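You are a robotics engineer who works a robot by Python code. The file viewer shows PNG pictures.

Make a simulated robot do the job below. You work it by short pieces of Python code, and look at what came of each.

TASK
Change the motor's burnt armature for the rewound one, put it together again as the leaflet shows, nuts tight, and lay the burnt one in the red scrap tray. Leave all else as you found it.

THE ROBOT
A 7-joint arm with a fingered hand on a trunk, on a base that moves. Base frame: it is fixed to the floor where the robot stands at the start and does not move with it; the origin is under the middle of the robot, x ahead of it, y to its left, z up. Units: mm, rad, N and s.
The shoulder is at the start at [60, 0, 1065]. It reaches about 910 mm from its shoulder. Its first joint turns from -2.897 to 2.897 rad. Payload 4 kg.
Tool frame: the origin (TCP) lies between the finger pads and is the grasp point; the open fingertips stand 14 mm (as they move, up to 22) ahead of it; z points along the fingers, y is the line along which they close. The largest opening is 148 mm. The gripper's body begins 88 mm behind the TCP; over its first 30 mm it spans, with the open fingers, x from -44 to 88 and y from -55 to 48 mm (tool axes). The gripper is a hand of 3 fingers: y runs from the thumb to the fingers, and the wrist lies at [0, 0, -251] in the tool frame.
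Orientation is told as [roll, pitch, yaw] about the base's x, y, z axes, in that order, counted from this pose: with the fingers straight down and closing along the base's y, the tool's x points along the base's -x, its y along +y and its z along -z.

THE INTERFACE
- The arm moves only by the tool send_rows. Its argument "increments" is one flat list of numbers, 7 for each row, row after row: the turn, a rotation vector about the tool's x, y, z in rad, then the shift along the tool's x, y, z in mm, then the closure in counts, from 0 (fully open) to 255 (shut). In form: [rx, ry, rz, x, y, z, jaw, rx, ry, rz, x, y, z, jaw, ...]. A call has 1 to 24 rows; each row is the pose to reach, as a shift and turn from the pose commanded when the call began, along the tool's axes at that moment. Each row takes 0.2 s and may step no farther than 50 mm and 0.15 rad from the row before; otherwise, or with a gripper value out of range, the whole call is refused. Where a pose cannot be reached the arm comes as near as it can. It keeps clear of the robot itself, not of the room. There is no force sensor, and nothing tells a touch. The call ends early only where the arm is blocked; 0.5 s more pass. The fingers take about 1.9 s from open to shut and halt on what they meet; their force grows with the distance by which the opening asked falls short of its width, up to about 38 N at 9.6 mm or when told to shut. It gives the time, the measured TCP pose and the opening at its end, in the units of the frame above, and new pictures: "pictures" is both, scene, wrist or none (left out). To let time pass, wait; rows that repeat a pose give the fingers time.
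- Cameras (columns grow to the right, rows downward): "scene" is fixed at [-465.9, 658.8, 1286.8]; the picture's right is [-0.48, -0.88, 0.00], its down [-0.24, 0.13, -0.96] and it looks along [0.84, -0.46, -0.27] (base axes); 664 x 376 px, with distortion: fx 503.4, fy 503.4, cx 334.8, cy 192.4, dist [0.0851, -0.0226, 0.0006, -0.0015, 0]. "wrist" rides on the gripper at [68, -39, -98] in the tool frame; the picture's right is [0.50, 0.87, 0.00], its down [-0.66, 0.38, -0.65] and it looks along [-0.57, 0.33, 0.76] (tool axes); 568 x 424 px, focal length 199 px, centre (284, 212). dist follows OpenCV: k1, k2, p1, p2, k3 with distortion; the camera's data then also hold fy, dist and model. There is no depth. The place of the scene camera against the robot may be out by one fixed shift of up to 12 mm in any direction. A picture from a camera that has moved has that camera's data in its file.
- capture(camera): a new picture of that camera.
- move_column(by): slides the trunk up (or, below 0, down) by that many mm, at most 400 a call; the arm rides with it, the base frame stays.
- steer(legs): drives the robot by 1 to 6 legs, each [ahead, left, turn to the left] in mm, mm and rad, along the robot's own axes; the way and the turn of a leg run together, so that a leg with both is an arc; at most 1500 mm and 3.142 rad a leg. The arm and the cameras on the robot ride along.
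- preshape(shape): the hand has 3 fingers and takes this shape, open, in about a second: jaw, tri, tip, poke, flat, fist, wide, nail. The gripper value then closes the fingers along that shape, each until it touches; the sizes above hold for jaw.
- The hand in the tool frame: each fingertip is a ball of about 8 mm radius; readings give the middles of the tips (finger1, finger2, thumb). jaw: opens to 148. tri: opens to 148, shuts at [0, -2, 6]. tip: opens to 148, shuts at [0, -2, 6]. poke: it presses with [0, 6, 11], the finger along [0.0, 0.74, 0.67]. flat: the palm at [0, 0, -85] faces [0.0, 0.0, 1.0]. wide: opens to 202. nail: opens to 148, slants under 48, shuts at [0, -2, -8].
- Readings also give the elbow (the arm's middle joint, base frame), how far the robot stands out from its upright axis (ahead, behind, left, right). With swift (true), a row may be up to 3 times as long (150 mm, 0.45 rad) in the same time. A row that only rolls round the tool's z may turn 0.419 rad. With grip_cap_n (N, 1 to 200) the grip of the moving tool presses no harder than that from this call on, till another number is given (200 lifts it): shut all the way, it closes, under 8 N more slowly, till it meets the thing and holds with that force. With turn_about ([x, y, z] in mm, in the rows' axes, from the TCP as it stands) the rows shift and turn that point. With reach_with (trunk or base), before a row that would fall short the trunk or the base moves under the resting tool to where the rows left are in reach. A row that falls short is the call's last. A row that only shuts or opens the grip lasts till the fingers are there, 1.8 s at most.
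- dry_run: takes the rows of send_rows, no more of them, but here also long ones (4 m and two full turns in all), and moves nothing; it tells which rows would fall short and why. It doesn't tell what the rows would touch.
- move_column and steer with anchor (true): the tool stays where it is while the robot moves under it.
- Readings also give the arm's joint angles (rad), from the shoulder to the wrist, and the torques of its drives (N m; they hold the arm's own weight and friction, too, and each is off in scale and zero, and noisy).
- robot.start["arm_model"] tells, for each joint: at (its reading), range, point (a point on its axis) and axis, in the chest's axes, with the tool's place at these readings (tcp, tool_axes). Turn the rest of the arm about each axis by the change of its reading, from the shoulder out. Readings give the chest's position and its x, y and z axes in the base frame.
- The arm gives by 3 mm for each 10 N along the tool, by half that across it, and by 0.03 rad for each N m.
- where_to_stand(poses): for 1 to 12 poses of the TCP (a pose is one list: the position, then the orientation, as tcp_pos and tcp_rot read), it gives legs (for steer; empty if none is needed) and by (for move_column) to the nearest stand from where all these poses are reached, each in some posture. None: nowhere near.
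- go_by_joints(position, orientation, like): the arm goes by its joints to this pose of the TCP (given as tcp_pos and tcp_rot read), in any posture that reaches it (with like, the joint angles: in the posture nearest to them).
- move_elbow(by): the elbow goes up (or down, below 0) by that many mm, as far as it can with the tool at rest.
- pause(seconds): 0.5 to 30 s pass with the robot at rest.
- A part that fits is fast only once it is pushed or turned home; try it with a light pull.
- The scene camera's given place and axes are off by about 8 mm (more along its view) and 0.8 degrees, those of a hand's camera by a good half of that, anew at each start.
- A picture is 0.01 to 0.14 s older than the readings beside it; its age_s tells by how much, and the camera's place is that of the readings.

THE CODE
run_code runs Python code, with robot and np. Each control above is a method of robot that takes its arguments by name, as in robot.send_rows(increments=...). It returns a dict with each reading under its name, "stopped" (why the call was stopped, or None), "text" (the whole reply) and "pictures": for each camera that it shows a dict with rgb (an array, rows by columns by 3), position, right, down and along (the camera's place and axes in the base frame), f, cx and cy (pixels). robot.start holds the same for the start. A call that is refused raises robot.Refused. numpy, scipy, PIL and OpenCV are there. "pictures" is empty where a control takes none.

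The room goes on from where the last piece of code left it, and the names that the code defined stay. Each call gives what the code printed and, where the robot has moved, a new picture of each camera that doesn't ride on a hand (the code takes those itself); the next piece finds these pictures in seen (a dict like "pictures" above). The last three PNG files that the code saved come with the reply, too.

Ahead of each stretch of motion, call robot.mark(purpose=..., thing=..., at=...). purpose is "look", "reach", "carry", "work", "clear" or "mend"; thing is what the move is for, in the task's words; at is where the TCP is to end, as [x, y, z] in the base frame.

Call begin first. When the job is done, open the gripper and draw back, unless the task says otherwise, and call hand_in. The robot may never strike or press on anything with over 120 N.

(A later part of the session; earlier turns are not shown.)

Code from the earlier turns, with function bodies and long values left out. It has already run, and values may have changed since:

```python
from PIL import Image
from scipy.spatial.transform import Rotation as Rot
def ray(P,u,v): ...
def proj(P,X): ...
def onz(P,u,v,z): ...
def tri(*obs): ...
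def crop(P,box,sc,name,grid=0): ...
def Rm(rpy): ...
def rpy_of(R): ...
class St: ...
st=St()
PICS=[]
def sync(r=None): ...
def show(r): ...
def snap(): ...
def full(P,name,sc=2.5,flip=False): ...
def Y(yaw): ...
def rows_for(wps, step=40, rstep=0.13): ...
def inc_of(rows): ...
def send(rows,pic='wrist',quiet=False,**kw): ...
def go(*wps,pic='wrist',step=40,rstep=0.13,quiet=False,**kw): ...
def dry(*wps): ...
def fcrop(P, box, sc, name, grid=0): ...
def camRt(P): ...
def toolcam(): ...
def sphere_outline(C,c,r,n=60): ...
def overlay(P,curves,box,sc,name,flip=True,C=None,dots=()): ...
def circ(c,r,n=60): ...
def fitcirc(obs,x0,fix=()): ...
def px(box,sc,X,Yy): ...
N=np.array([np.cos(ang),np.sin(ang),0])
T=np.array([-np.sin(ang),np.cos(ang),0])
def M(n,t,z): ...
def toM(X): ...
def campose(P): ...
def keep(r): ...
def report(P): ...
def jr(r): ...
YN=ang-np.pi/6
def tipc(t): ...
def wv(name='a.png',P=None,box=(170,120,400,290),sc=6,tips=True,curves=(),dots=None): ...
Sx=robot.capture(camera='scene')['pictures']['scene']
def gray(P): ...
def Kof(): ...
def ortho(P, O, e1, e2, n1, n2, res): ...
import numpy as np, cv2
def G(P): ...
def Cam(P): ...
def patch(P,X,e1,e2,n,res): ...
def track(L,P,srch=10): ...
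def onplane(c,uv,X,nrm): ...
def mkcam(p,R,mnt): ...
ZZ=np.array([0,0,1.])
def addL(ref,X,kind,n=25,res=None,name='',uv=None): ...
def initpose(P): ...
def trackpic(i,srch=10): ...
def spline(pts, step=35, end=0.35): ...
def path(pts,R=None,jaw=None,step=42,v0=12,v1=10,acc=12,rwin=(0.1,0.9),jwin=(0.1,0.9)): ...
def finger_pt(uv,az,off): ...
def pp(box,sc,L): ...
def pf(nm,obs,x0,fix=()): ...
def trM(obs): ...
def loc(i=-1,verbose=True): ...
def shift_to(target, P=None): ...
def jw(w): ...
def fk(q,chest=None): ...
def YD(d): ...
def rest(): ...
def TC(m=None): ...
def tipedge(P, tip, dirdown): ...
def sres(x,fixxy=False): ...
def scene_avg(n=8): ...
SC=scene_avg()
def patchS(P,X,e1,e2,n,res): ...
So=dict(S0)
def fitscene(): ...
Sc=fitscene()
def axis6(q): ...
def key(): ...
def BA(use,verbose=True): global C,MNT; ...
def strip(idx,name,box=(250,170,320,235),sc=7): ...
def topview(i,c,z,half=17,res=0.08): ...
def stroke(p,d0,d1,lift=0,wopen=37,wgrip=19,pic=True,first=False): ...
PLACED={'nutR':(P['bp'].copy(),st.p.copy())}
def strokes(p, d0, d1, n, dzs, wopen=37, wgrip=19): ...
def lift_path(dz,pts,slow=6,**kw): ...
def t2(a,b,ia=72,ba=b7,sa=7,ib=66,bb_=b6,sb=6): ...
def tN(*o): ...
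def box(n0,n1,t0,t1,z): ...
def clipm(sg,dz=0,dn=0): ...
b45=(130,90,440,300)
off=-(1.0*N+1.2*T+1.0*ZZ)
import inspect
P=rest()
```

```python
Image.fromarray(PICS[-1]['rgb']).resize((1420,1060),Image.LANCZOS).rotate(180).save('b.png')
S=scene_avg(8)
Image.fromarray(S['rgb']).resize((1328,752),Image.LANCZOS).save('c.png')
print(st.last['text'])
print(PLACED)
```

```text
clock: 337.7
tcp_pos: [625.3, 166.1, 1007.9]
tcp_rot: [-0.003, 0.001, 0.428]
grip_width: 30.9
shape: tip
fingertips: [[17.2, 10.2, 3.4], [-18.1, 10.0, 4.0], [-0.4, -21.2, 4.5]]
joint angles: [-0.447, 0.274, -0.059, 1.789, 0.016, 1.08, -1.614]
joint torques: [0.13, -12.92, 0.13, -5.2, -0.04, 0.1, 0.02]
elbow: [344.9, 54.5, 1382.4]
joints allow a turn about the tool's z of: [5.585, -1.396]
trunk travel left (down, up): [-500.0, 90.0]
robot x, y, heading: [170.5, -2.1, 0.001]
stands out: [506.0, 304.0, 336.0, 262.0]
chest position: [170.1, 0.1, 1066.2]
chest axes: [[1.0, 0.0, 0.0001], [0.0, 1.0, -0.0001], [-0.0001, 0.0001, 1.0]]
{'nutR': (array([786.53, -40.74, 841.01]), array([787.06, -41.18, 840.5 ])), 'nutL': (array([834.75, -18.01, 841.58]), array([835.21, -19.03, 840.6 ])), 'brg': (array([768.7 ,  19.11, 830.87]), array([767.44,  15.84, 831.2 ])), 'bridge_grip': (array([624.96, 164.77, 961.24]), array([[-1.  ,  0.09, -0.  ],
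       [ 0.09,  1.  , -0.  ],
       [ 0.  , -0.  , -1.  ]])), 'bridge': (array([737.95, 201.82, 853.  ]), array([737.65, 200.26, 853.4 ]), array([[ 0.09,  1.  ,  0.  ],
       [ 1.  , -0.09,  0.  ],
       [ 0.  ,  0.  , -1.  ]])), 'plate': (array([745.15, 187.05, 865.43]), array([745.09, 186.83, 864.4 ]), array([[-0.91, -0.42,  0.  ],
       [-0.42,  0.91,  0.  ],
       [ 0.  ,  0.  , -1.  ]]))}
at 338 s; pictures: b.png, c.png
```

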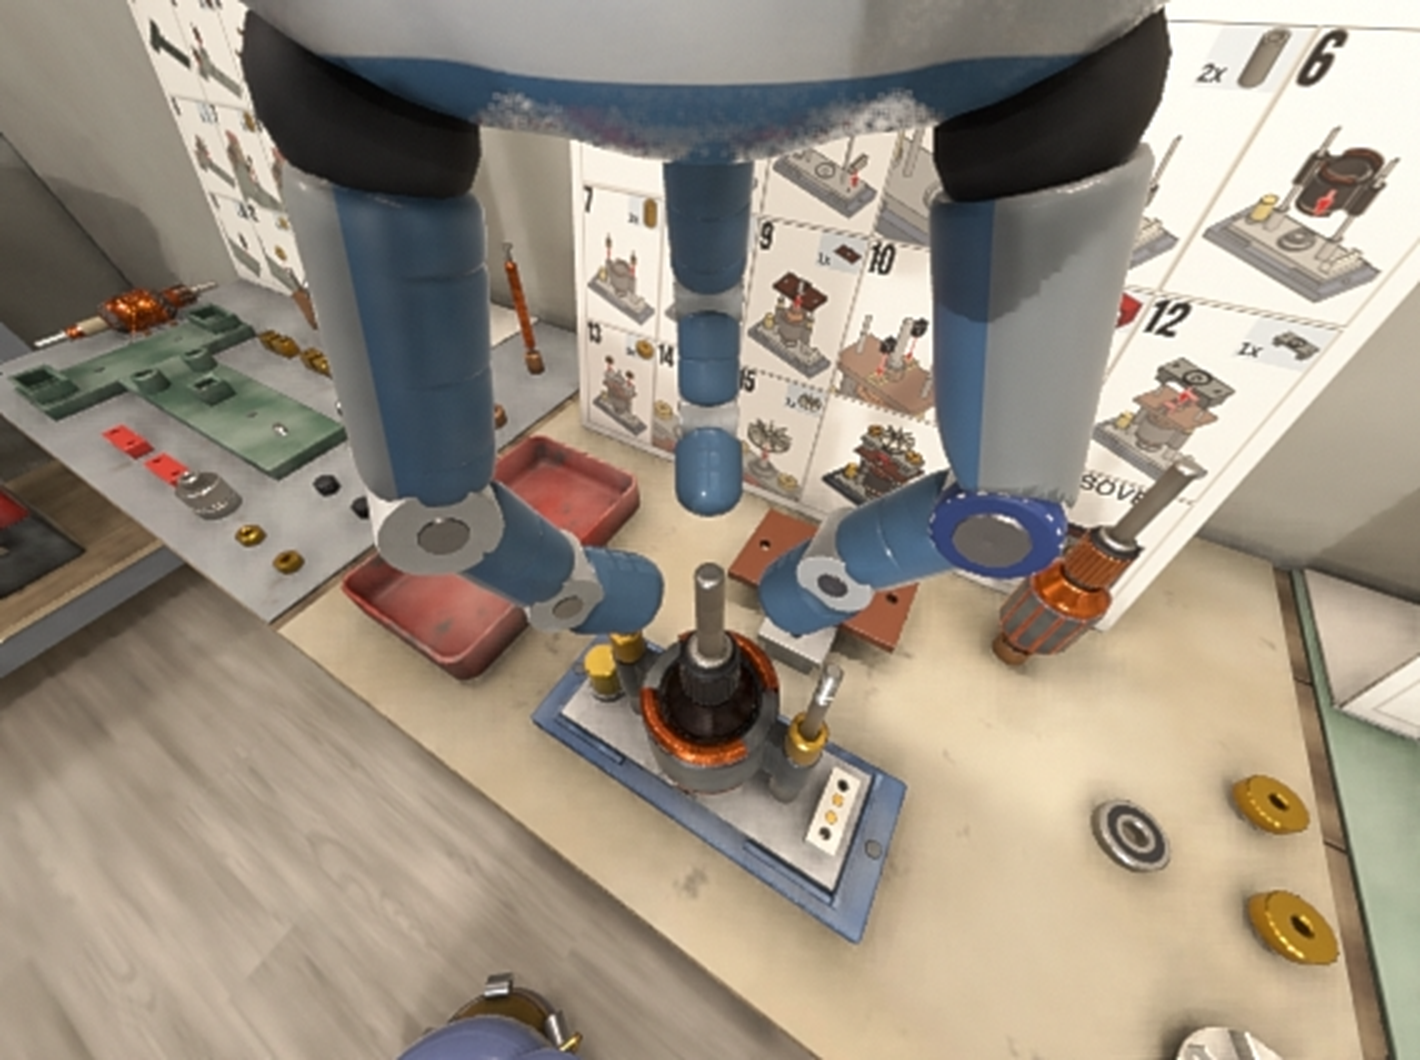

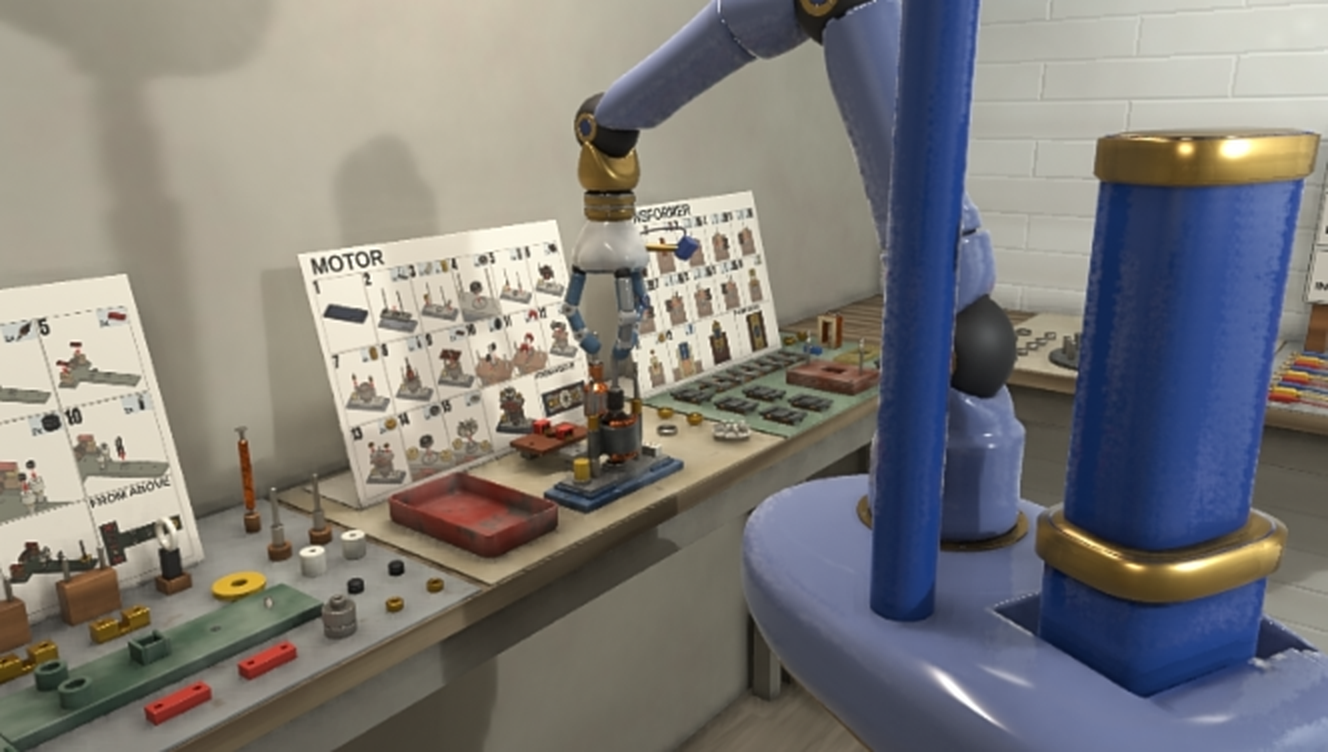

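```python
P=PICS[-1];b6=(170,120,400,290)
print(toM(onz(P['cam'],*px(b6,6,695,572),996.2)))
cs=[circ(M(0,0,996.2),4.75),circ(M(0,0,953),10.7),circ(M(0,0,962),4.75)]
overlay(P,cs,(250,160,320,270),12,'a.png',C=P['cam'])
# tray corners
bb=(0,0,568,424)
for X,Yy in [(535,436),(640,478),(470,678),(342,588)]:
    print(toM(onz(P['cam'],*px(bb,2.5,X,Yy),854)))
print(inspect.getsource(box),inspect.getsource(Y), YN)
```

```text
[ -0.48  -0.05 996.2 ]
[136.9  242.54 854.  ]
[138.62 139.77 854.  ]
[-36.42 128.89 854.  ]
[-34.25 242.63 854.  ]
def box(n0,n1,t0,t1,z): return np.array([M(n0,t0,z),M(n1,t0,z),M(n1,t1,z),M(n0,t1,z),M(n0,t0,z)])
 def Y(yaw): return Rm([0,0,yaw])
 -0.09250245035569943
at 338 s; pictures: a.png
```

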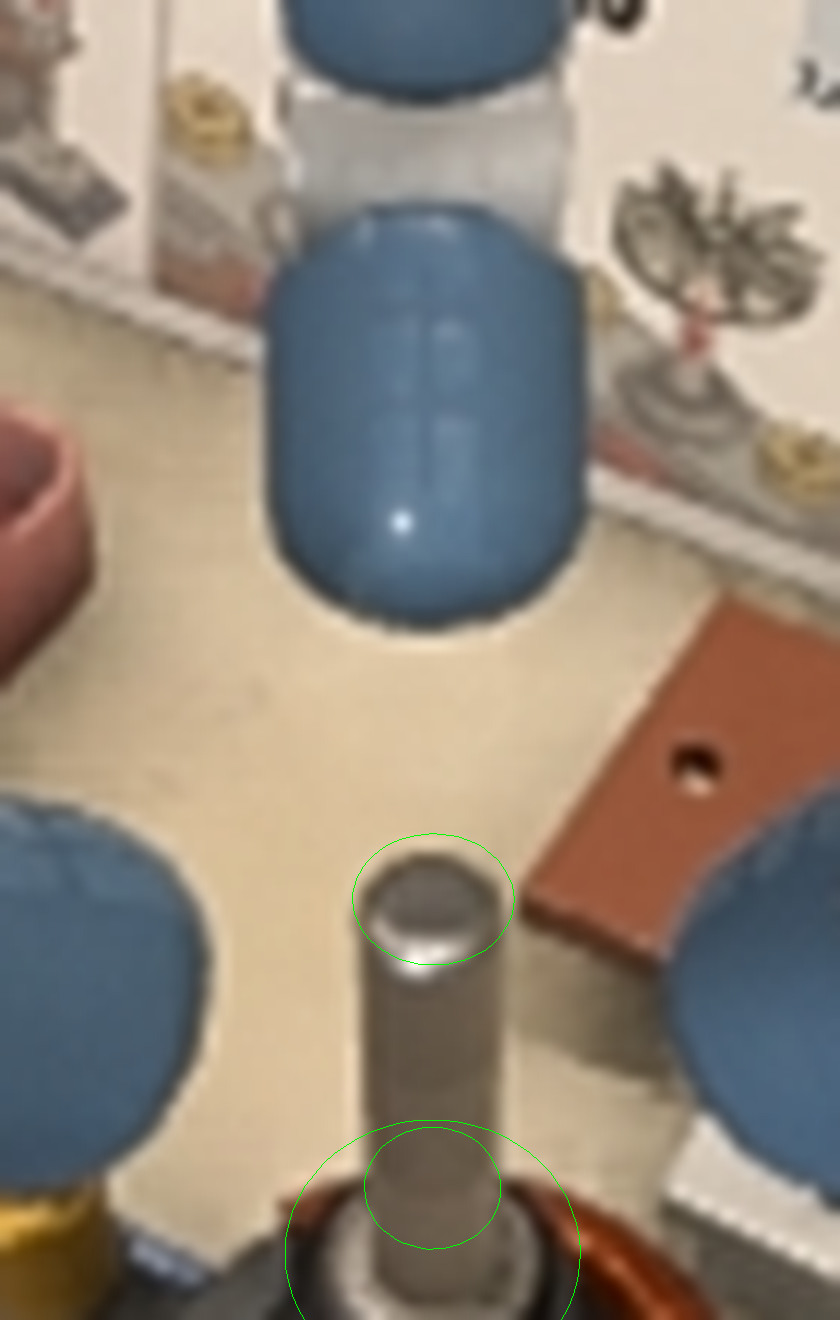

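```python
P=PICS[-1]
overlay(P,[box(-35,150,130,280,854),box(-38,142,128,248,854)],(300,120,450,280),7,'a.png',C=P['cam'])
print([k for k in S.keys() if k!='rgb'])
overlay(S,[box(-35,150,130,280,854),box(-38,142,128,248,854),box(-35,35,-94,94,827)],(170,190,360,300),7,'b.png',flip=False)
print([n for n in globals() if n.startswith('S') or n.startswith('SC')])
```

```text
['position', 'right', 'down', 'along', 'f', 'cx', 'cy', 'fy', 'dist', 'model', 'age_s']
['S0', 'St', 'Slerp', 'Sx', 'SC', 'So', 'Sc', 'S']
at 338 s; pictures: a.png, b.png
```

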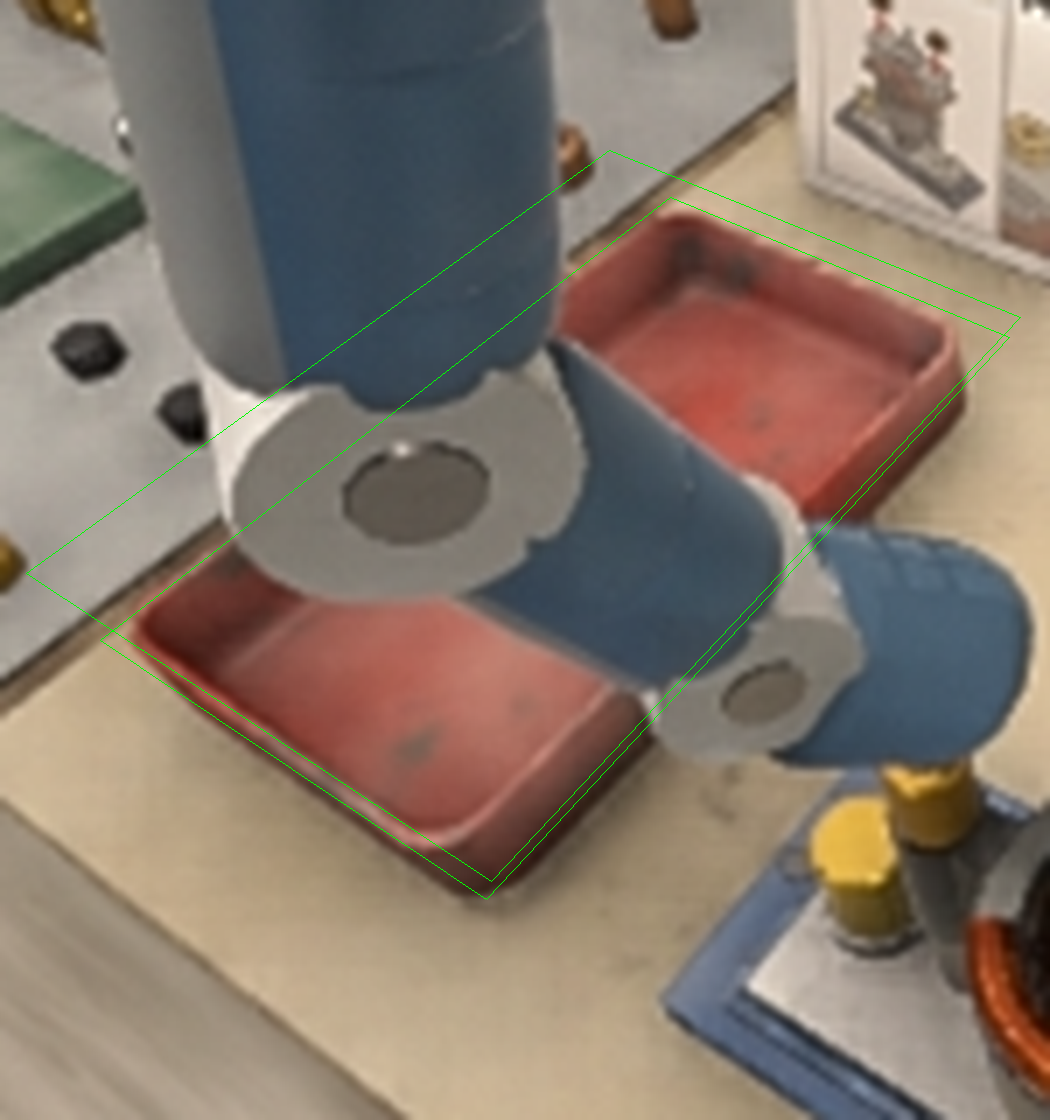

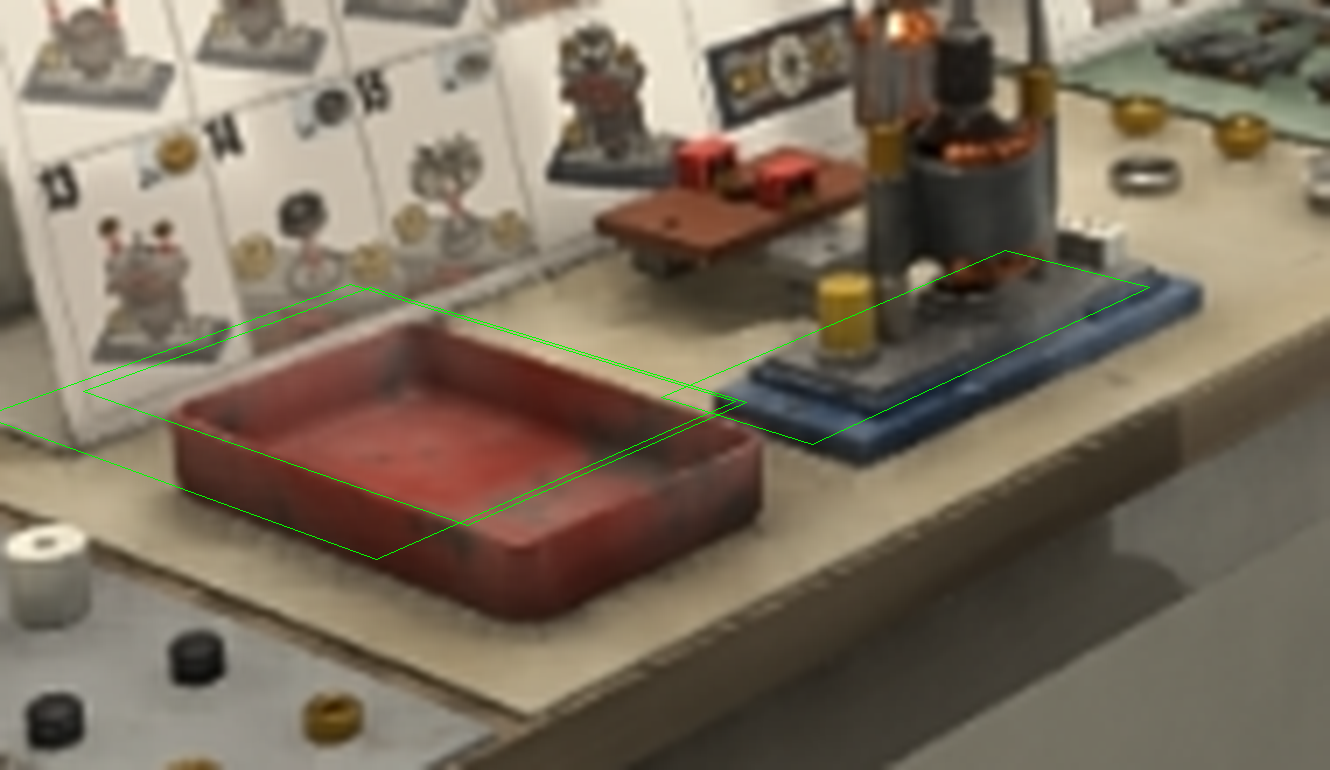

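```python
tg=M(-0.6,-0.1,992)
robot.mark(purpose='reach',thing='burnt armature',at=list(map(float,tg)))
p=shift_to(tg)
r=go((p,None,jw(20),9),(None,None,255),(None,None,None),(None,None,None),pic=None,grip_cap_n=15)
print(r['grip_width'],r['fingertips'],r['joint torques'])
P=rest();loc();wv('a.png')
robot.mark(purpose='carry',thing='burnt armature',at=list(map(float,M(120,205,990))))
r=go((p+[0,0,8],None,None,4),pic=None)
print(r['grip_width'],r['fingertips'],r['joint torques'])
P=rest();loc();wv('b.png')
```

```text
t 339.7 pos [623.9, 163.1, 990.1] rot [-0.003, 0.001, 0.428] w 4.7 stop None
  tips [[8.3, 3.5, 6.4], [-9.0, 6.4, 5.8], [-0.2, -9.3, 6.3]] q [-0.443, 0.29, -0.056, 1.824, 0.016, 1.031, -1.616]
  tq [0.1, -13.97, 0.11, -5.55, 0.0, -0.02, 0.0] chest [170.3, 0.1, 1066.1]
  cmd [622.85 162.09 990.97] [0.   0.   0.43] err [ 1.05  1.01 -0.87]
4.7 [[8.3, 3.5, 6.4], [-9.0, 6.4, 5.8], [-0.2, -9.3, 6.3]] [0.1, -13.97, 0.11, -5.55, 0.0, -0.02, 0.0]
  pic 84
  loc 84 n 19 M [ -1.05   0.09 991.15] rpy [ -2.3   2.3 428.1] fk- [-0.03 -0.45  0.33] | act-cmd [1.19 1.8  0.18]
t 340.6 pos [625.4, 164.4, 1000.1] rot [-0.003, 0.003, 0.428] w 4.9 stop None
  tips [[7.5, 4.1, 5.1], [-9.2, 4.5, 6.6], [-0.1, -9.9, 4.9]] q [-0.442, 0.281, -0.056, 1.808, 0.016, 1.056, -1.616]
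  tq [-0.09, -15.06, 0.22, -6.15, -0.1, 0.11, 0.06] chest [170.4, 0.2, 1066.1]
  cmd [622.85 162.09 998.97] [0.   0.   0.43] err [2.55 2.31 1.13]
4.9 [[7.5, 4.1, 5.1], [-9.2, 4.5, 6.6], [-0.1, -9.9, 4.9]] [-0.09, -15.06, 0.22, -6.15, -0.1, 0.11, 0.06]
  pic 85
  loc 85 n 21 M [ -0.18  -0.53 998.2 ] rpy [ -2.7   3.7 428. ] fk- [-0.43 -0.12  1.88] | act-cmd [ 2.07  1.18 -0.77]
at 341 s; pictures: scene, a.png, b.png
```

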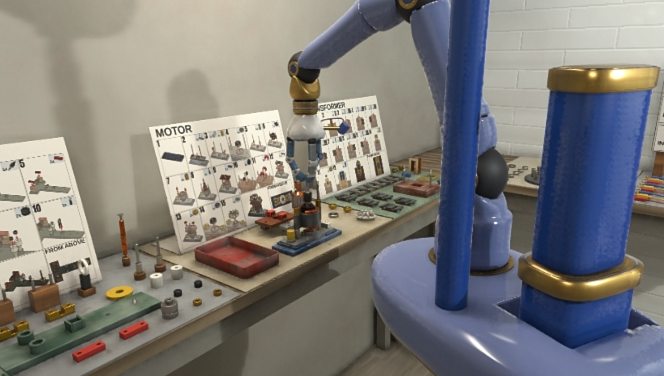

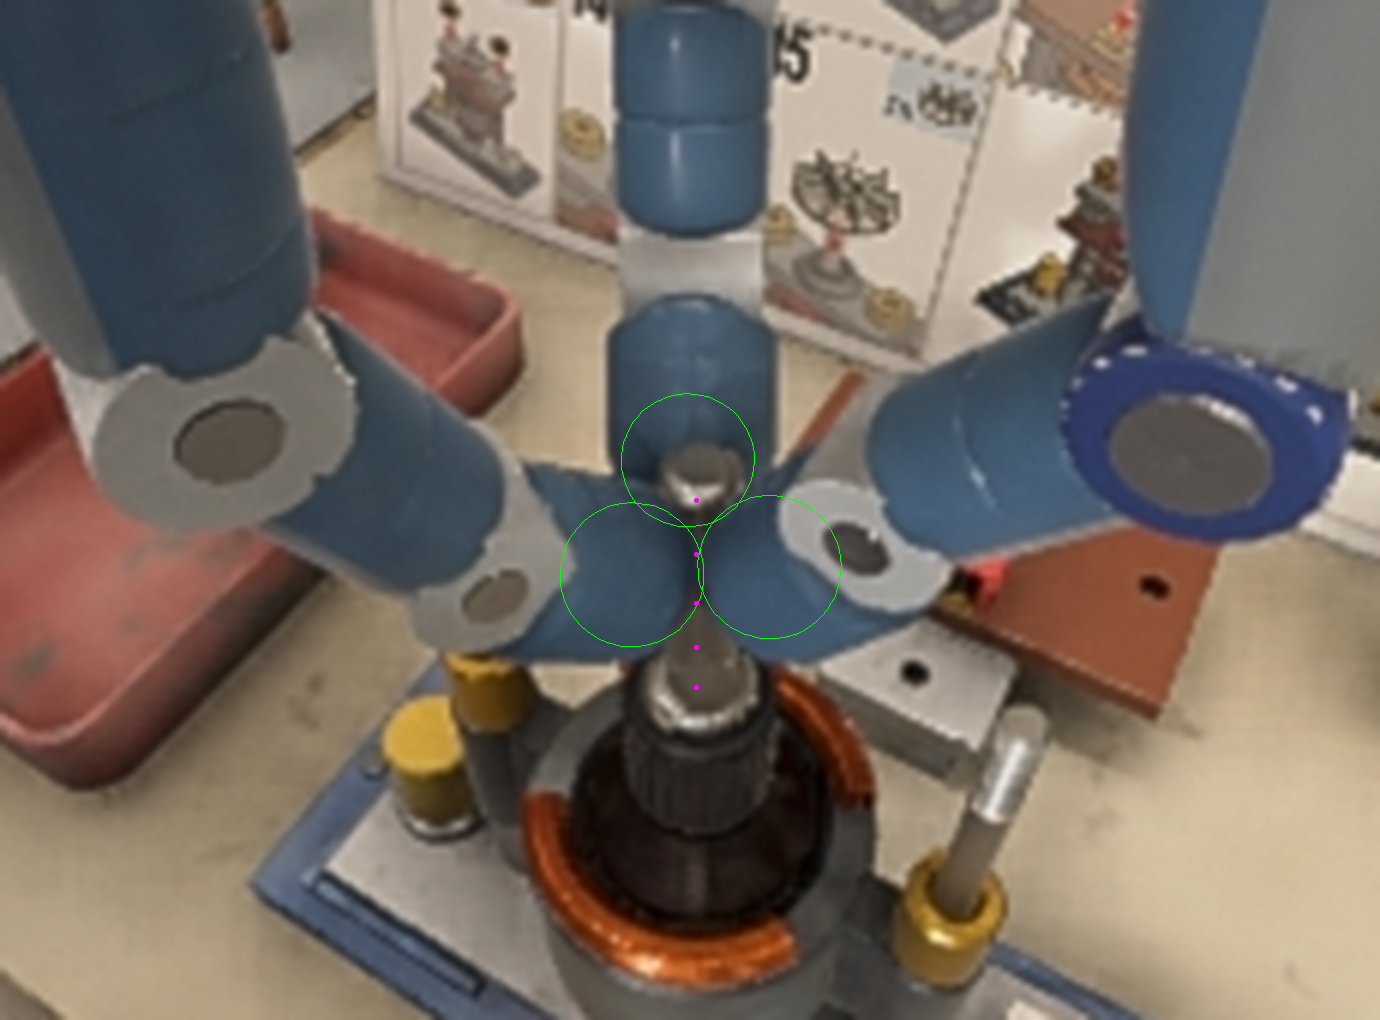

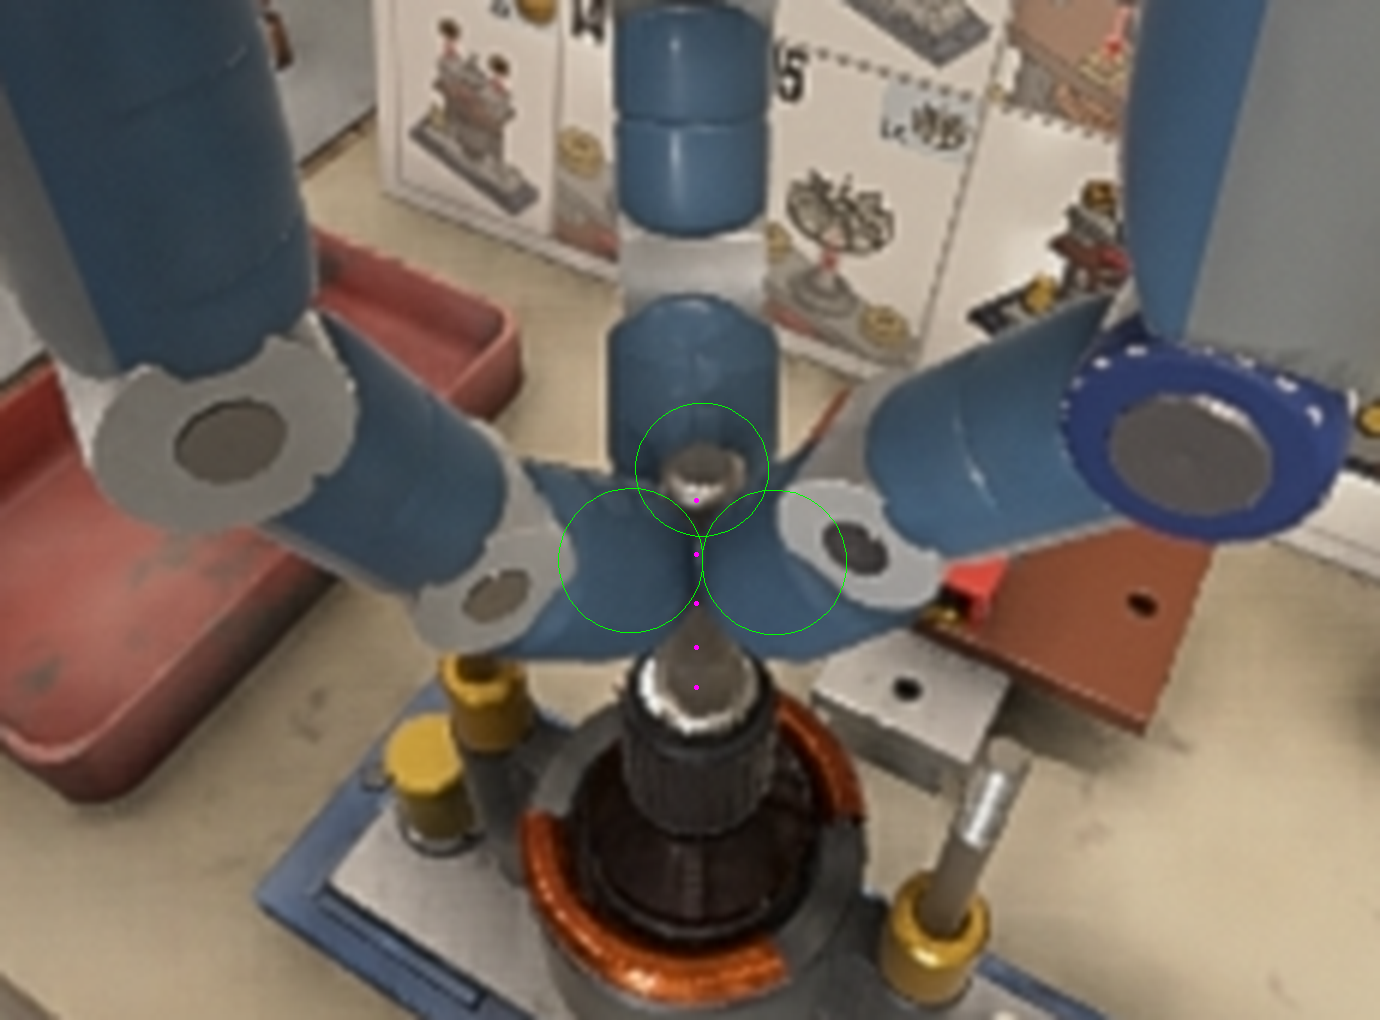

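```python
PLACED['arm_grip']=(PICS[84]['bp'].copy(),PICS[84]['cmd'][0].copy(),st.R.copy())
p=st.p.copy()
r=go((p+[0,0,20],None,None,10),(p+[0,0,65],None,None,15),(p+[0,0,115],None,None,25),(p+[0,0,125],None,None,10),pic=None)
P=rest();loc();wv('a.png',box=(150,60,420,290),sc=5)
S=scene_avg(8);crop(S,(260,90,360,260),6,'b.png',grid=10)
```

```text
t 342.5 pos [624.4, 163.4, 1122.6] rot [-0.003, 0.003, 0.428] w 4.9 stop None
  tips [[7.5, 4.1, 5.1], [-9.2, 4.5, 6.6], [-0.1, -9.9, 4.9]] q [-0.429, 0.197, -0.042, 1.527, 0.005, 1.421, -1.611]
  tq [-0.23, -13.76, 0.27, -6.85, -0.01, 0.12, 0.04] chest [170.5, 0.2, 1066.1]
  cmd [ 622.85  162.09 1123.97] [0.   0.   0.43] err [ 1.55  1.31 -1.37]
  pic 86
  loc 86 n 20 M [  -0.75   -1.3  1124.49] rpy [ -2.7   2.4 428.5] fk- [-0.52 -0.23  0.38] | act-cmd [1.5  0.41 0.52]
at 343 s; pictures: scene, a.png, b.png
```

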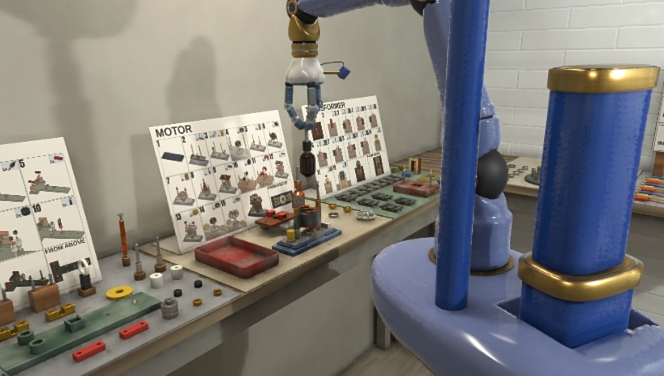

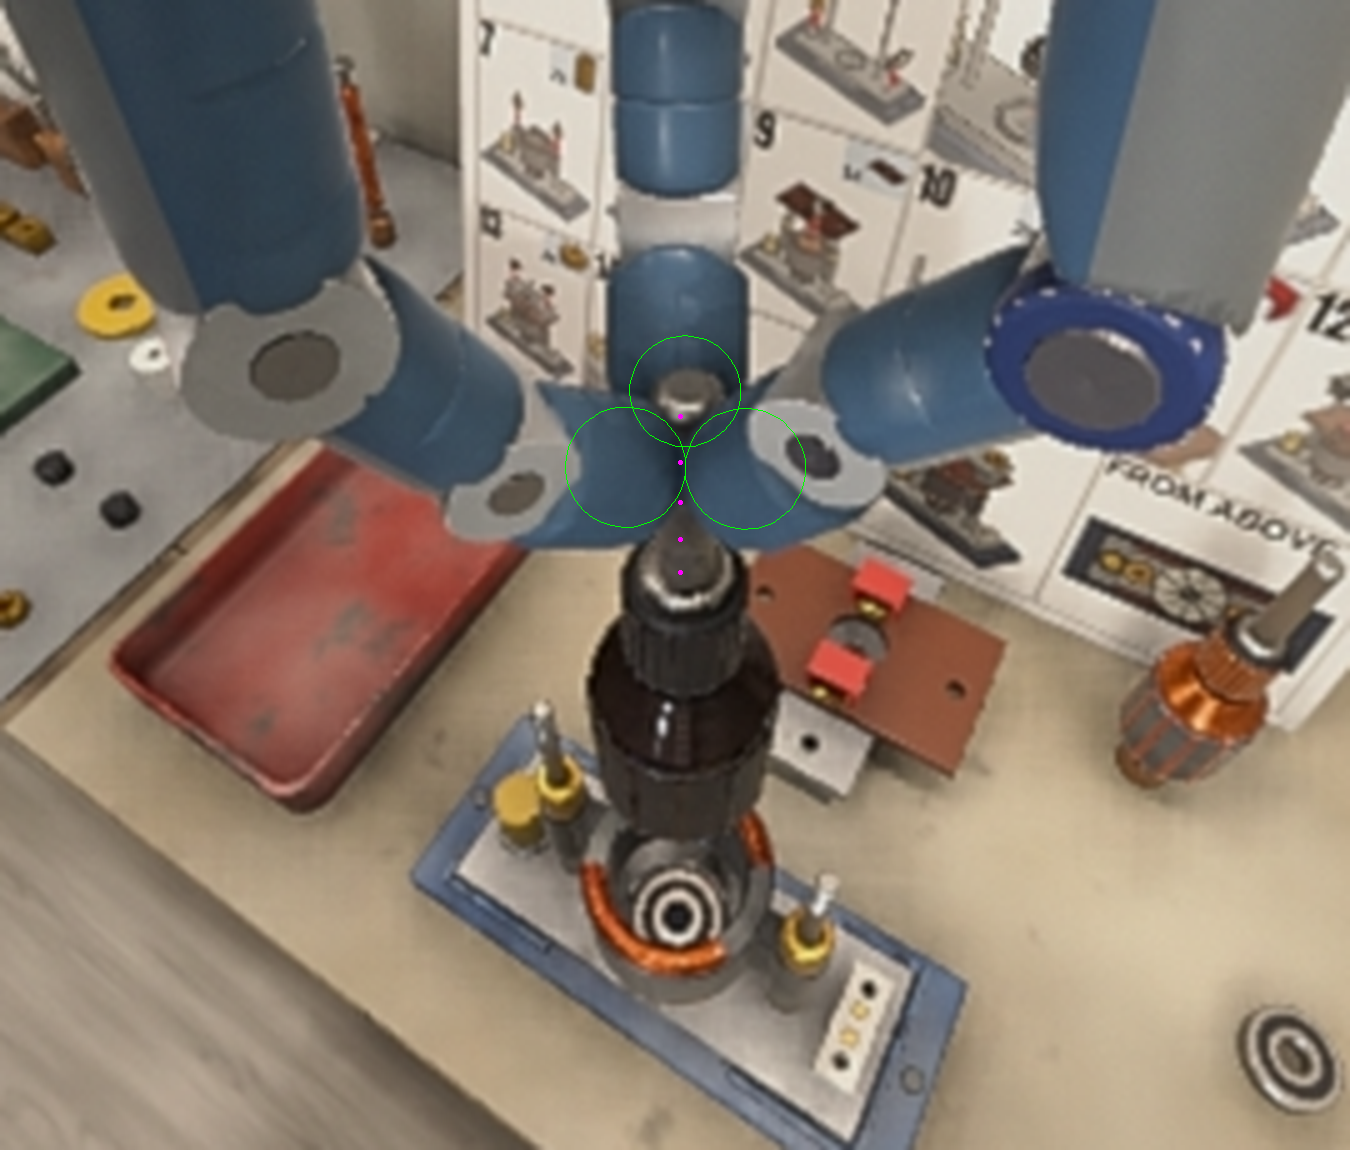

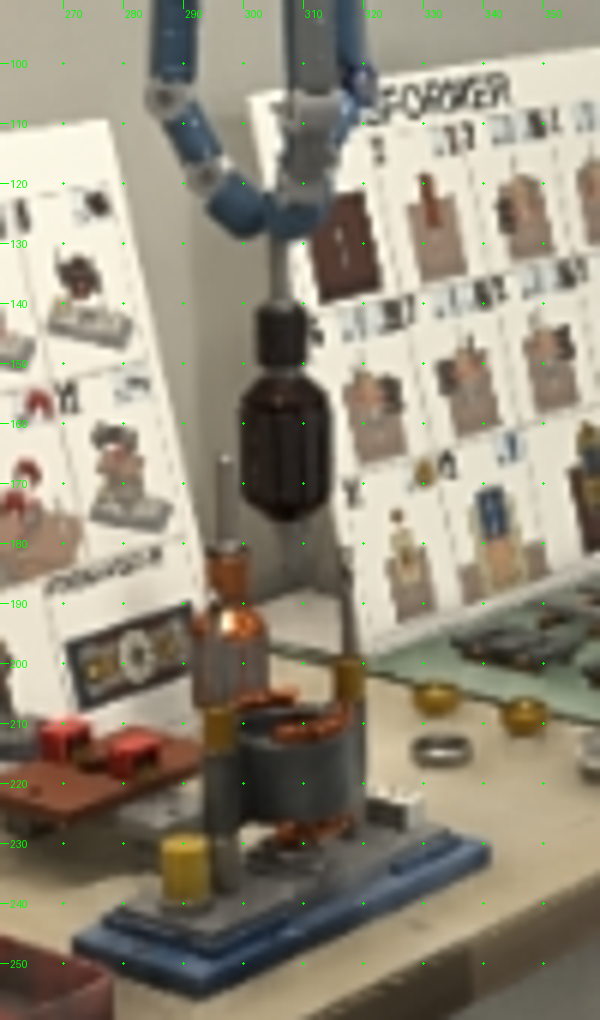

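```python
P=PICS[86];bq=(150,60,420,290)
for z in (845,850,855,860): print(z,toM(onz(P['cam'],*px(bq,5,677,915),z)))
ims=[]
for z in (850,856):
    row=[]
    for i in (83,86,82):
        d=dict(PICS[i]['cam']);d['rgb']=PICS[i]['rgb']
        im=np.array(ortho(d,M(160,270,z),-T,-N,320,440,0.5))
        im=im.copy()
        for k in range(0,440,40): im[k,::4]=(0,255,0)
        for k in range(0,320,40): im[::4,k]=(0,255,0)
        row.append(im)
    ims.append(np.hstack(row))
Image.fromarray(np.vstack(ims).astype(np.uint8)).resize((1440,1320)).save('a.png')
S2=S['rgb'].astype(float);c=S2[110:200,285:330];c=np.clip((c-c.min())/(c.max()-c.min())*255,0,255)
Image.fromarray(c.astype(np.uint8)).resize((45*12,90*12),Image.BICUBIC).save('b.png')
print(type(SC),type(Sc),type(So),type(Sx))
```

```text
845 [  2.47   1.64 845.  ]
850 [  1.48   1.06 850.  ]
855 [  0.49   0.48 855.  ]
860 [ -0.5  -0.1 860. ]
<class 'dict'> <class 'dict'> <class 'dict'> <class 'dict'>
at 343 s; pictures: a.png, b.png
```

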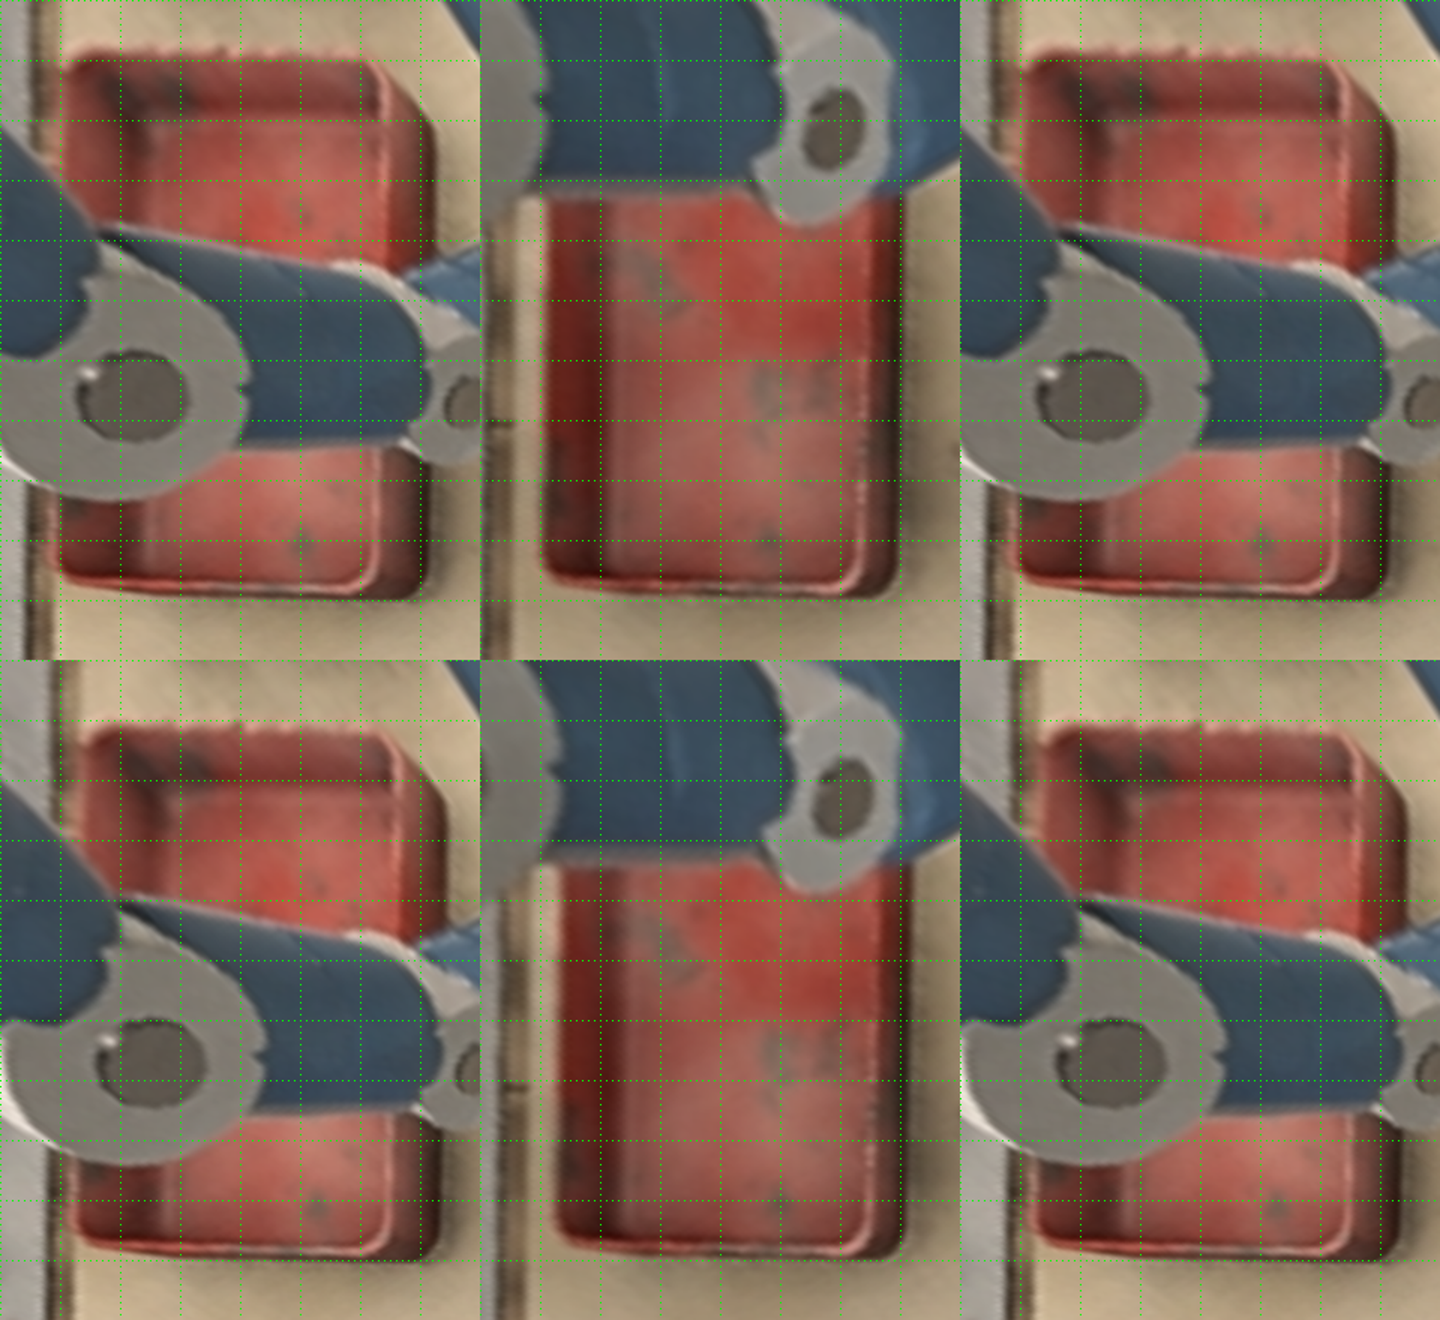

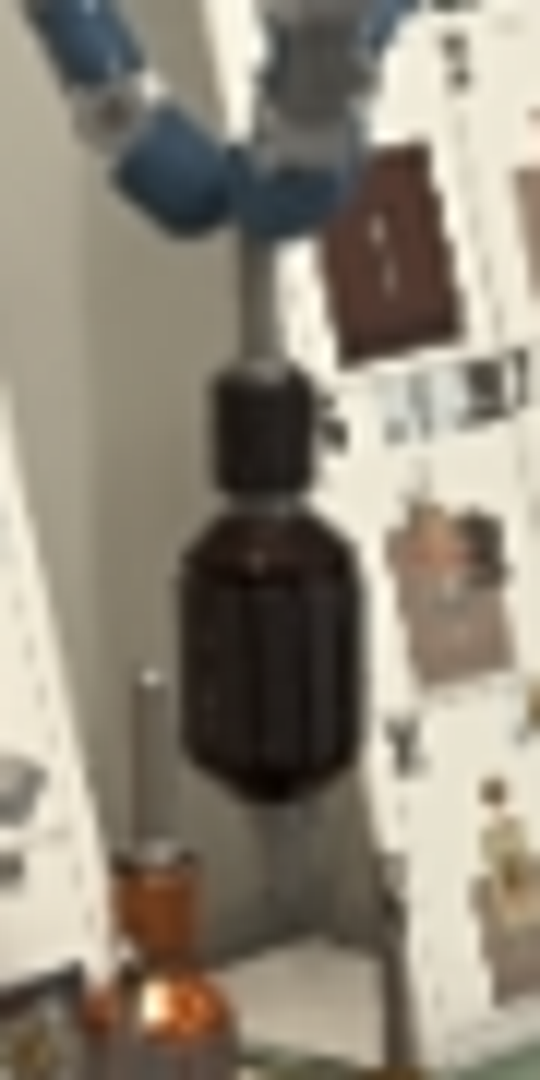

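```python
for nm in ['SC','Sc','So','Sx']:
    d=globals()[nm];print(nm,{k:(np.round(v,3) if k!='rgb' else 'img') for k,v in d.items() if k in('position','along','f','cx','cy')})
S=scene_avg(24)
for nm in ['SC','Sc']:
    print(nm,[ (z,proj(globals()[nm],M(-0.7,-1.3,z)).round(1)) for z in (1129.5,1110.5,1090,1000,980,970,960)], proj(globals()[nm],M(0,-40.9,977.3)), proj(globals()[nm],M(142.8,-128.8,981)))
a=[robot.capture(camera='scene')['pictures']['scene']['rgb'].astype(float) for _ in range(24)];A=np.mean(a,0)
# earlier scene without armature there
B=Sc['rgb'].astype(float) if 'rgb' in Sc else None
c=A[165:200,295:322];c=np.clip((c-60)/(170-60)*255,0,255)
ims=[c]
if B is not None:
    b=B[165:200,295:322];ims.append(np.clip((b-60)/(170-60)*255,0,255))
    ims.append(np.clip(128+3*(A-B)[165:200,295:322],0,255))
Image.fromarray(np.hstack(ims).astype(np.uint8)).resize((27*len(ims)*16,35*16),Image.BICUBIC).save('b.png')
print(A[172:194,303:312].mean(2).round(0))
```

```text
SC {'position': array([-465.9,  658.8, 1286.8]), 'along': array([ 0.84, -0.46, -0.27]), 'f': np.float64(503.4), 'cx': np.float64(334.8), 'cy': np.float64(192.4)}
Sc {'position': array([-453.85,  657.4 , 1290.69]), 'along': array([ 0.85, -0.45, -0.28]), 'f': np.float64(503.4), 'cx': np.float64(334.8), 'cy': np.float64(192.4)}
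So {'position': array([-465.9,  658.8, 1286.8]), 'along': array([ 0.84, -0.46, -0.27]), 'f': np.float64(503.4), 'cx': np.float64(334.8), 'cy': np.float64(192.4)}
Sx {'position': array([-465.9,  658.8, 1286.8]), 'along': array([ 0.84, -0.46, -0.27]), 'f': np.float64(503.4), 'cx': np.float64(334.8), 'cy': np.float64(192.4)}
SC [(1129.5, array([298.5, 118.1])), (1110.5, array([298.6, 126.1])), (1090, array([298.8, 134.7])), (1000, array([299.6, 171.5])), (980, array([299.8, 179.4])), (970, array([299.8, 183.4])), (960, array([299.9, 187.3]))] [309.85 177.27] [290.4  162.38]
Sc [(1129.5, array([305.6, 119.6])), (1110.5, array([305.8, 127.7])), (1090, array([306. , 136.3])), (1000, array([307. , 173.3])), (980, array([307.2, 181.3])), (970, array([307.3, 185.3])), (960, array([307.4, 189.2]))] [317.29 179.01] [297.48 163.87]
[[ 30.  32.  31.  26.  36.  34.  32.  24.  37.]
 [ 25.  26.  27.  18.  25.  27.  27.  19.  30.]
 [ 33.  20.  16.  12.  11.  11.  15.  18.  24.]
 [ 75.  42.  20.  14.  10.   8.  22.  34.  45.]
 [102.  76.  44.  28.  19.  20.  38.  53.  75.]
 [108. 107.  87.  70.  64.  68.  80.  72.  82.]
 [105. 106.  93.  76.  70.  73.  83.  77.  83.]
 [103. 104.  99.  82.  73.  75.  79.  84.  91.]
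 [100. 101.  99.  88.  76.  79.  82.  83.  91.]
 [ 99. 100.  97.  89.  78.  81.  83.  83.  89.]
 [ 97.  97.  96.  89.  79.  80.  82.  80.  82.]
 [ 95.  94.  94.  90.  79.  79.  82.  75.  75.]
 [ 93.  93.  90.  82.  67.  76.  77.  71.  72.]
 [ 87.  86.  82.  78.  68.  68.  68.  68.  69.]
 [ 80.  79.  76.  74.  68.  65.  61.  65.  65.]
 [ 78.  76.  74.  71.  64.  59.  55.  59.  68.]
 [ 75.  70.  65.  62.  63.  67.  81.  93. 104.]
 [ 64.  66.  68.  86. 116. 128. 128. 129. 129.]
 [ 79. 107. 133. 146. 151. 152. 143. 137. 137.]
 [136. 145. 150. 150. 152. 154. 149. 145. 144.]
 [122. 149. 152. 152. 155. 157. 155. 154. 154.]
 [ 95. 141. 157. 157. 159. 162. 162. 160. 159.]]
at 343 s; pictures: b.png
```

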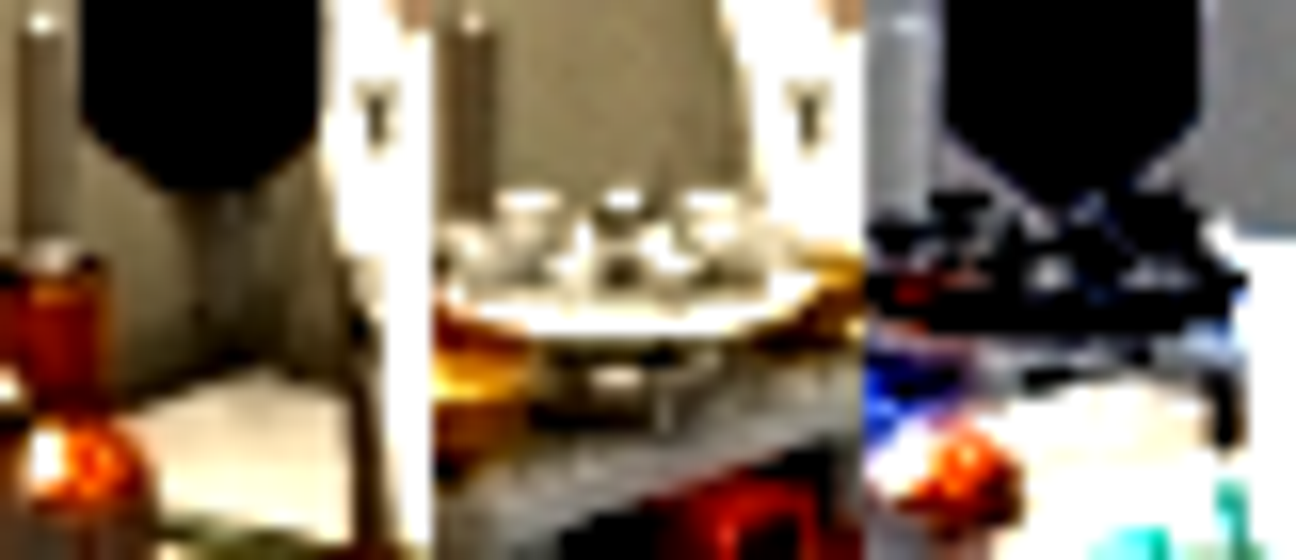

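```python
az=np.radians(-24);uu=np.cos(az)*N+np.sin(az)*T;Z_=np.array([0,0,1.]);axl=np.cross(uu,Z_)
Q=M(122,165,829.5)
def lay(al,be,dz=0):
    a=np.radians(al);E0=Q-4*uu
    if al<=62: G=E0+(4*np.cos(a)-142*np.sin(a))*uu+(4*np.sin(a)+142*np.cos(a))*Z_
    else: G=E0-32.9*uu+(19.5*np.cos(a)-113*np.sin(a))*uu+(19.5*np.sin(a)+113*np.cos(a))*Z_
    R=Rot.from_rotvec(axl*np.radians(be)).as_matrix()@YD(-24)
    return G-6*R[:,2]+[0,0,dz],R
for al,be in [(6,6),(20,20),(35,35),(50,45),(62,52),(73,57)]:
    p,R=lay(al,be);print(al,be,toM(p),toM(p-251*R[:,2]),toM(p+R@np.array([73,-42,-102])))
dry(lay(6,6,15),lay(20,20),lay(35,35),lay(50,45),lay(62,52),lay(73,57))
```

```text
6 6 [107.85 171.3  977.11] [  83.88  181.97 1226.73] [  21.64  209.82 1069.75]
20 20 [ 75.54 185.69 969.94] [  -2.89  220.6  1205.81] [ -28.58  232.18 1036.99]
35 35 [ 43.79 199.82 953.03] [ -87.73  258.38 1158.64] [-72.63 251.79 988.28]
50 45 [ 17.44 211.55 928.08] [-144.69  283.74 1105.57] [-102.8   265.22  940.66]
62 52 [  1.2  218.78 903.39] [-179.49  299.23 1057.92] [-119.54  272.68  899.82]
73 57 [ -9.82 223.69 884.45] [-202.13  309.31 1021.16] [-129.82  277.26  869.37]
every row is in reach
fingertips at the last pose, as now bent (base frame): [[525.0, 372.0, 879.0], [533.0, 365.0, 891.0], [524.0, 357.0, 878.0]]
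at 343 s; pictures: scene
```

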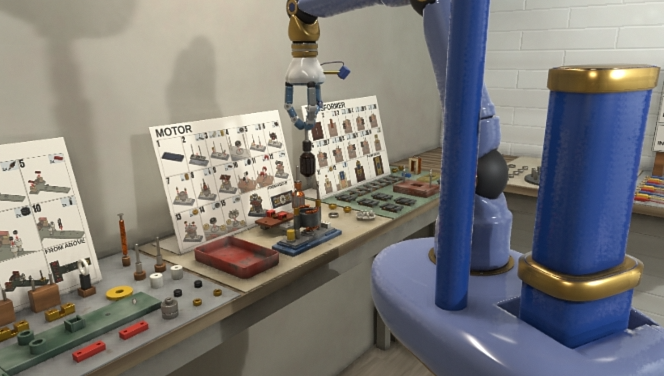

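```python
p1,R1=lay(6,6,14)
robot.mark(purpose='carry',thing='burnt armature',at=list(map(float,lay(73,57)[0])))
off=M(0,0,0)-M(1.3,1.0,0)
rows=path([M(42,20,1126)+off,M(92,115,1095)+off,M(106,166,1030)+off,p1+off],R=R1,step=35,v0=10,v1=8,acc=7,rwin=(0.05,0.85))
r=send(rows,pic=None)
P=rest();loc();wv('a.png',box=(150,60,420,290),sc=5,curves=[circ(Q,4),box(-36.5,138.5,141,246,853)])
S=scene_avg(8);crop(S,(170,130,330,290),7,'b.png')
```

```text
t 345.4 pos [651.8, 365.0, 990.9] rot [0.05, -0.088, -0.517] w 4.9 stop None
  tips [[7.5, 4.1, 5.1], [-9.9, 4.9, 5.9], [-0.1, -9.9, 4.9]] q [-0.84, 0.613, -0.15, 1.318, 0.024, 1.14, -0.347]
  tq [0.31, -21.39, -0.39, -6.51, -0.1, -0.2, -0.04] chest [170.5, 0.4, 1065.9]
  cmd [649.81 363.83 991.11] [ 0.05 -0.09 -0.51] err [ 1.99  1.17 -0.21]
  pic 87
  loc 87 n 6 M [108.3  170.31 992.2 ] rpy [  50.5  -87.3 -515.7] fk- [-0.47  1.26  0.65] | act-cmd [1.75 0.01 1.09]
at 345 s; pictures: scene, a.png, b.png
```

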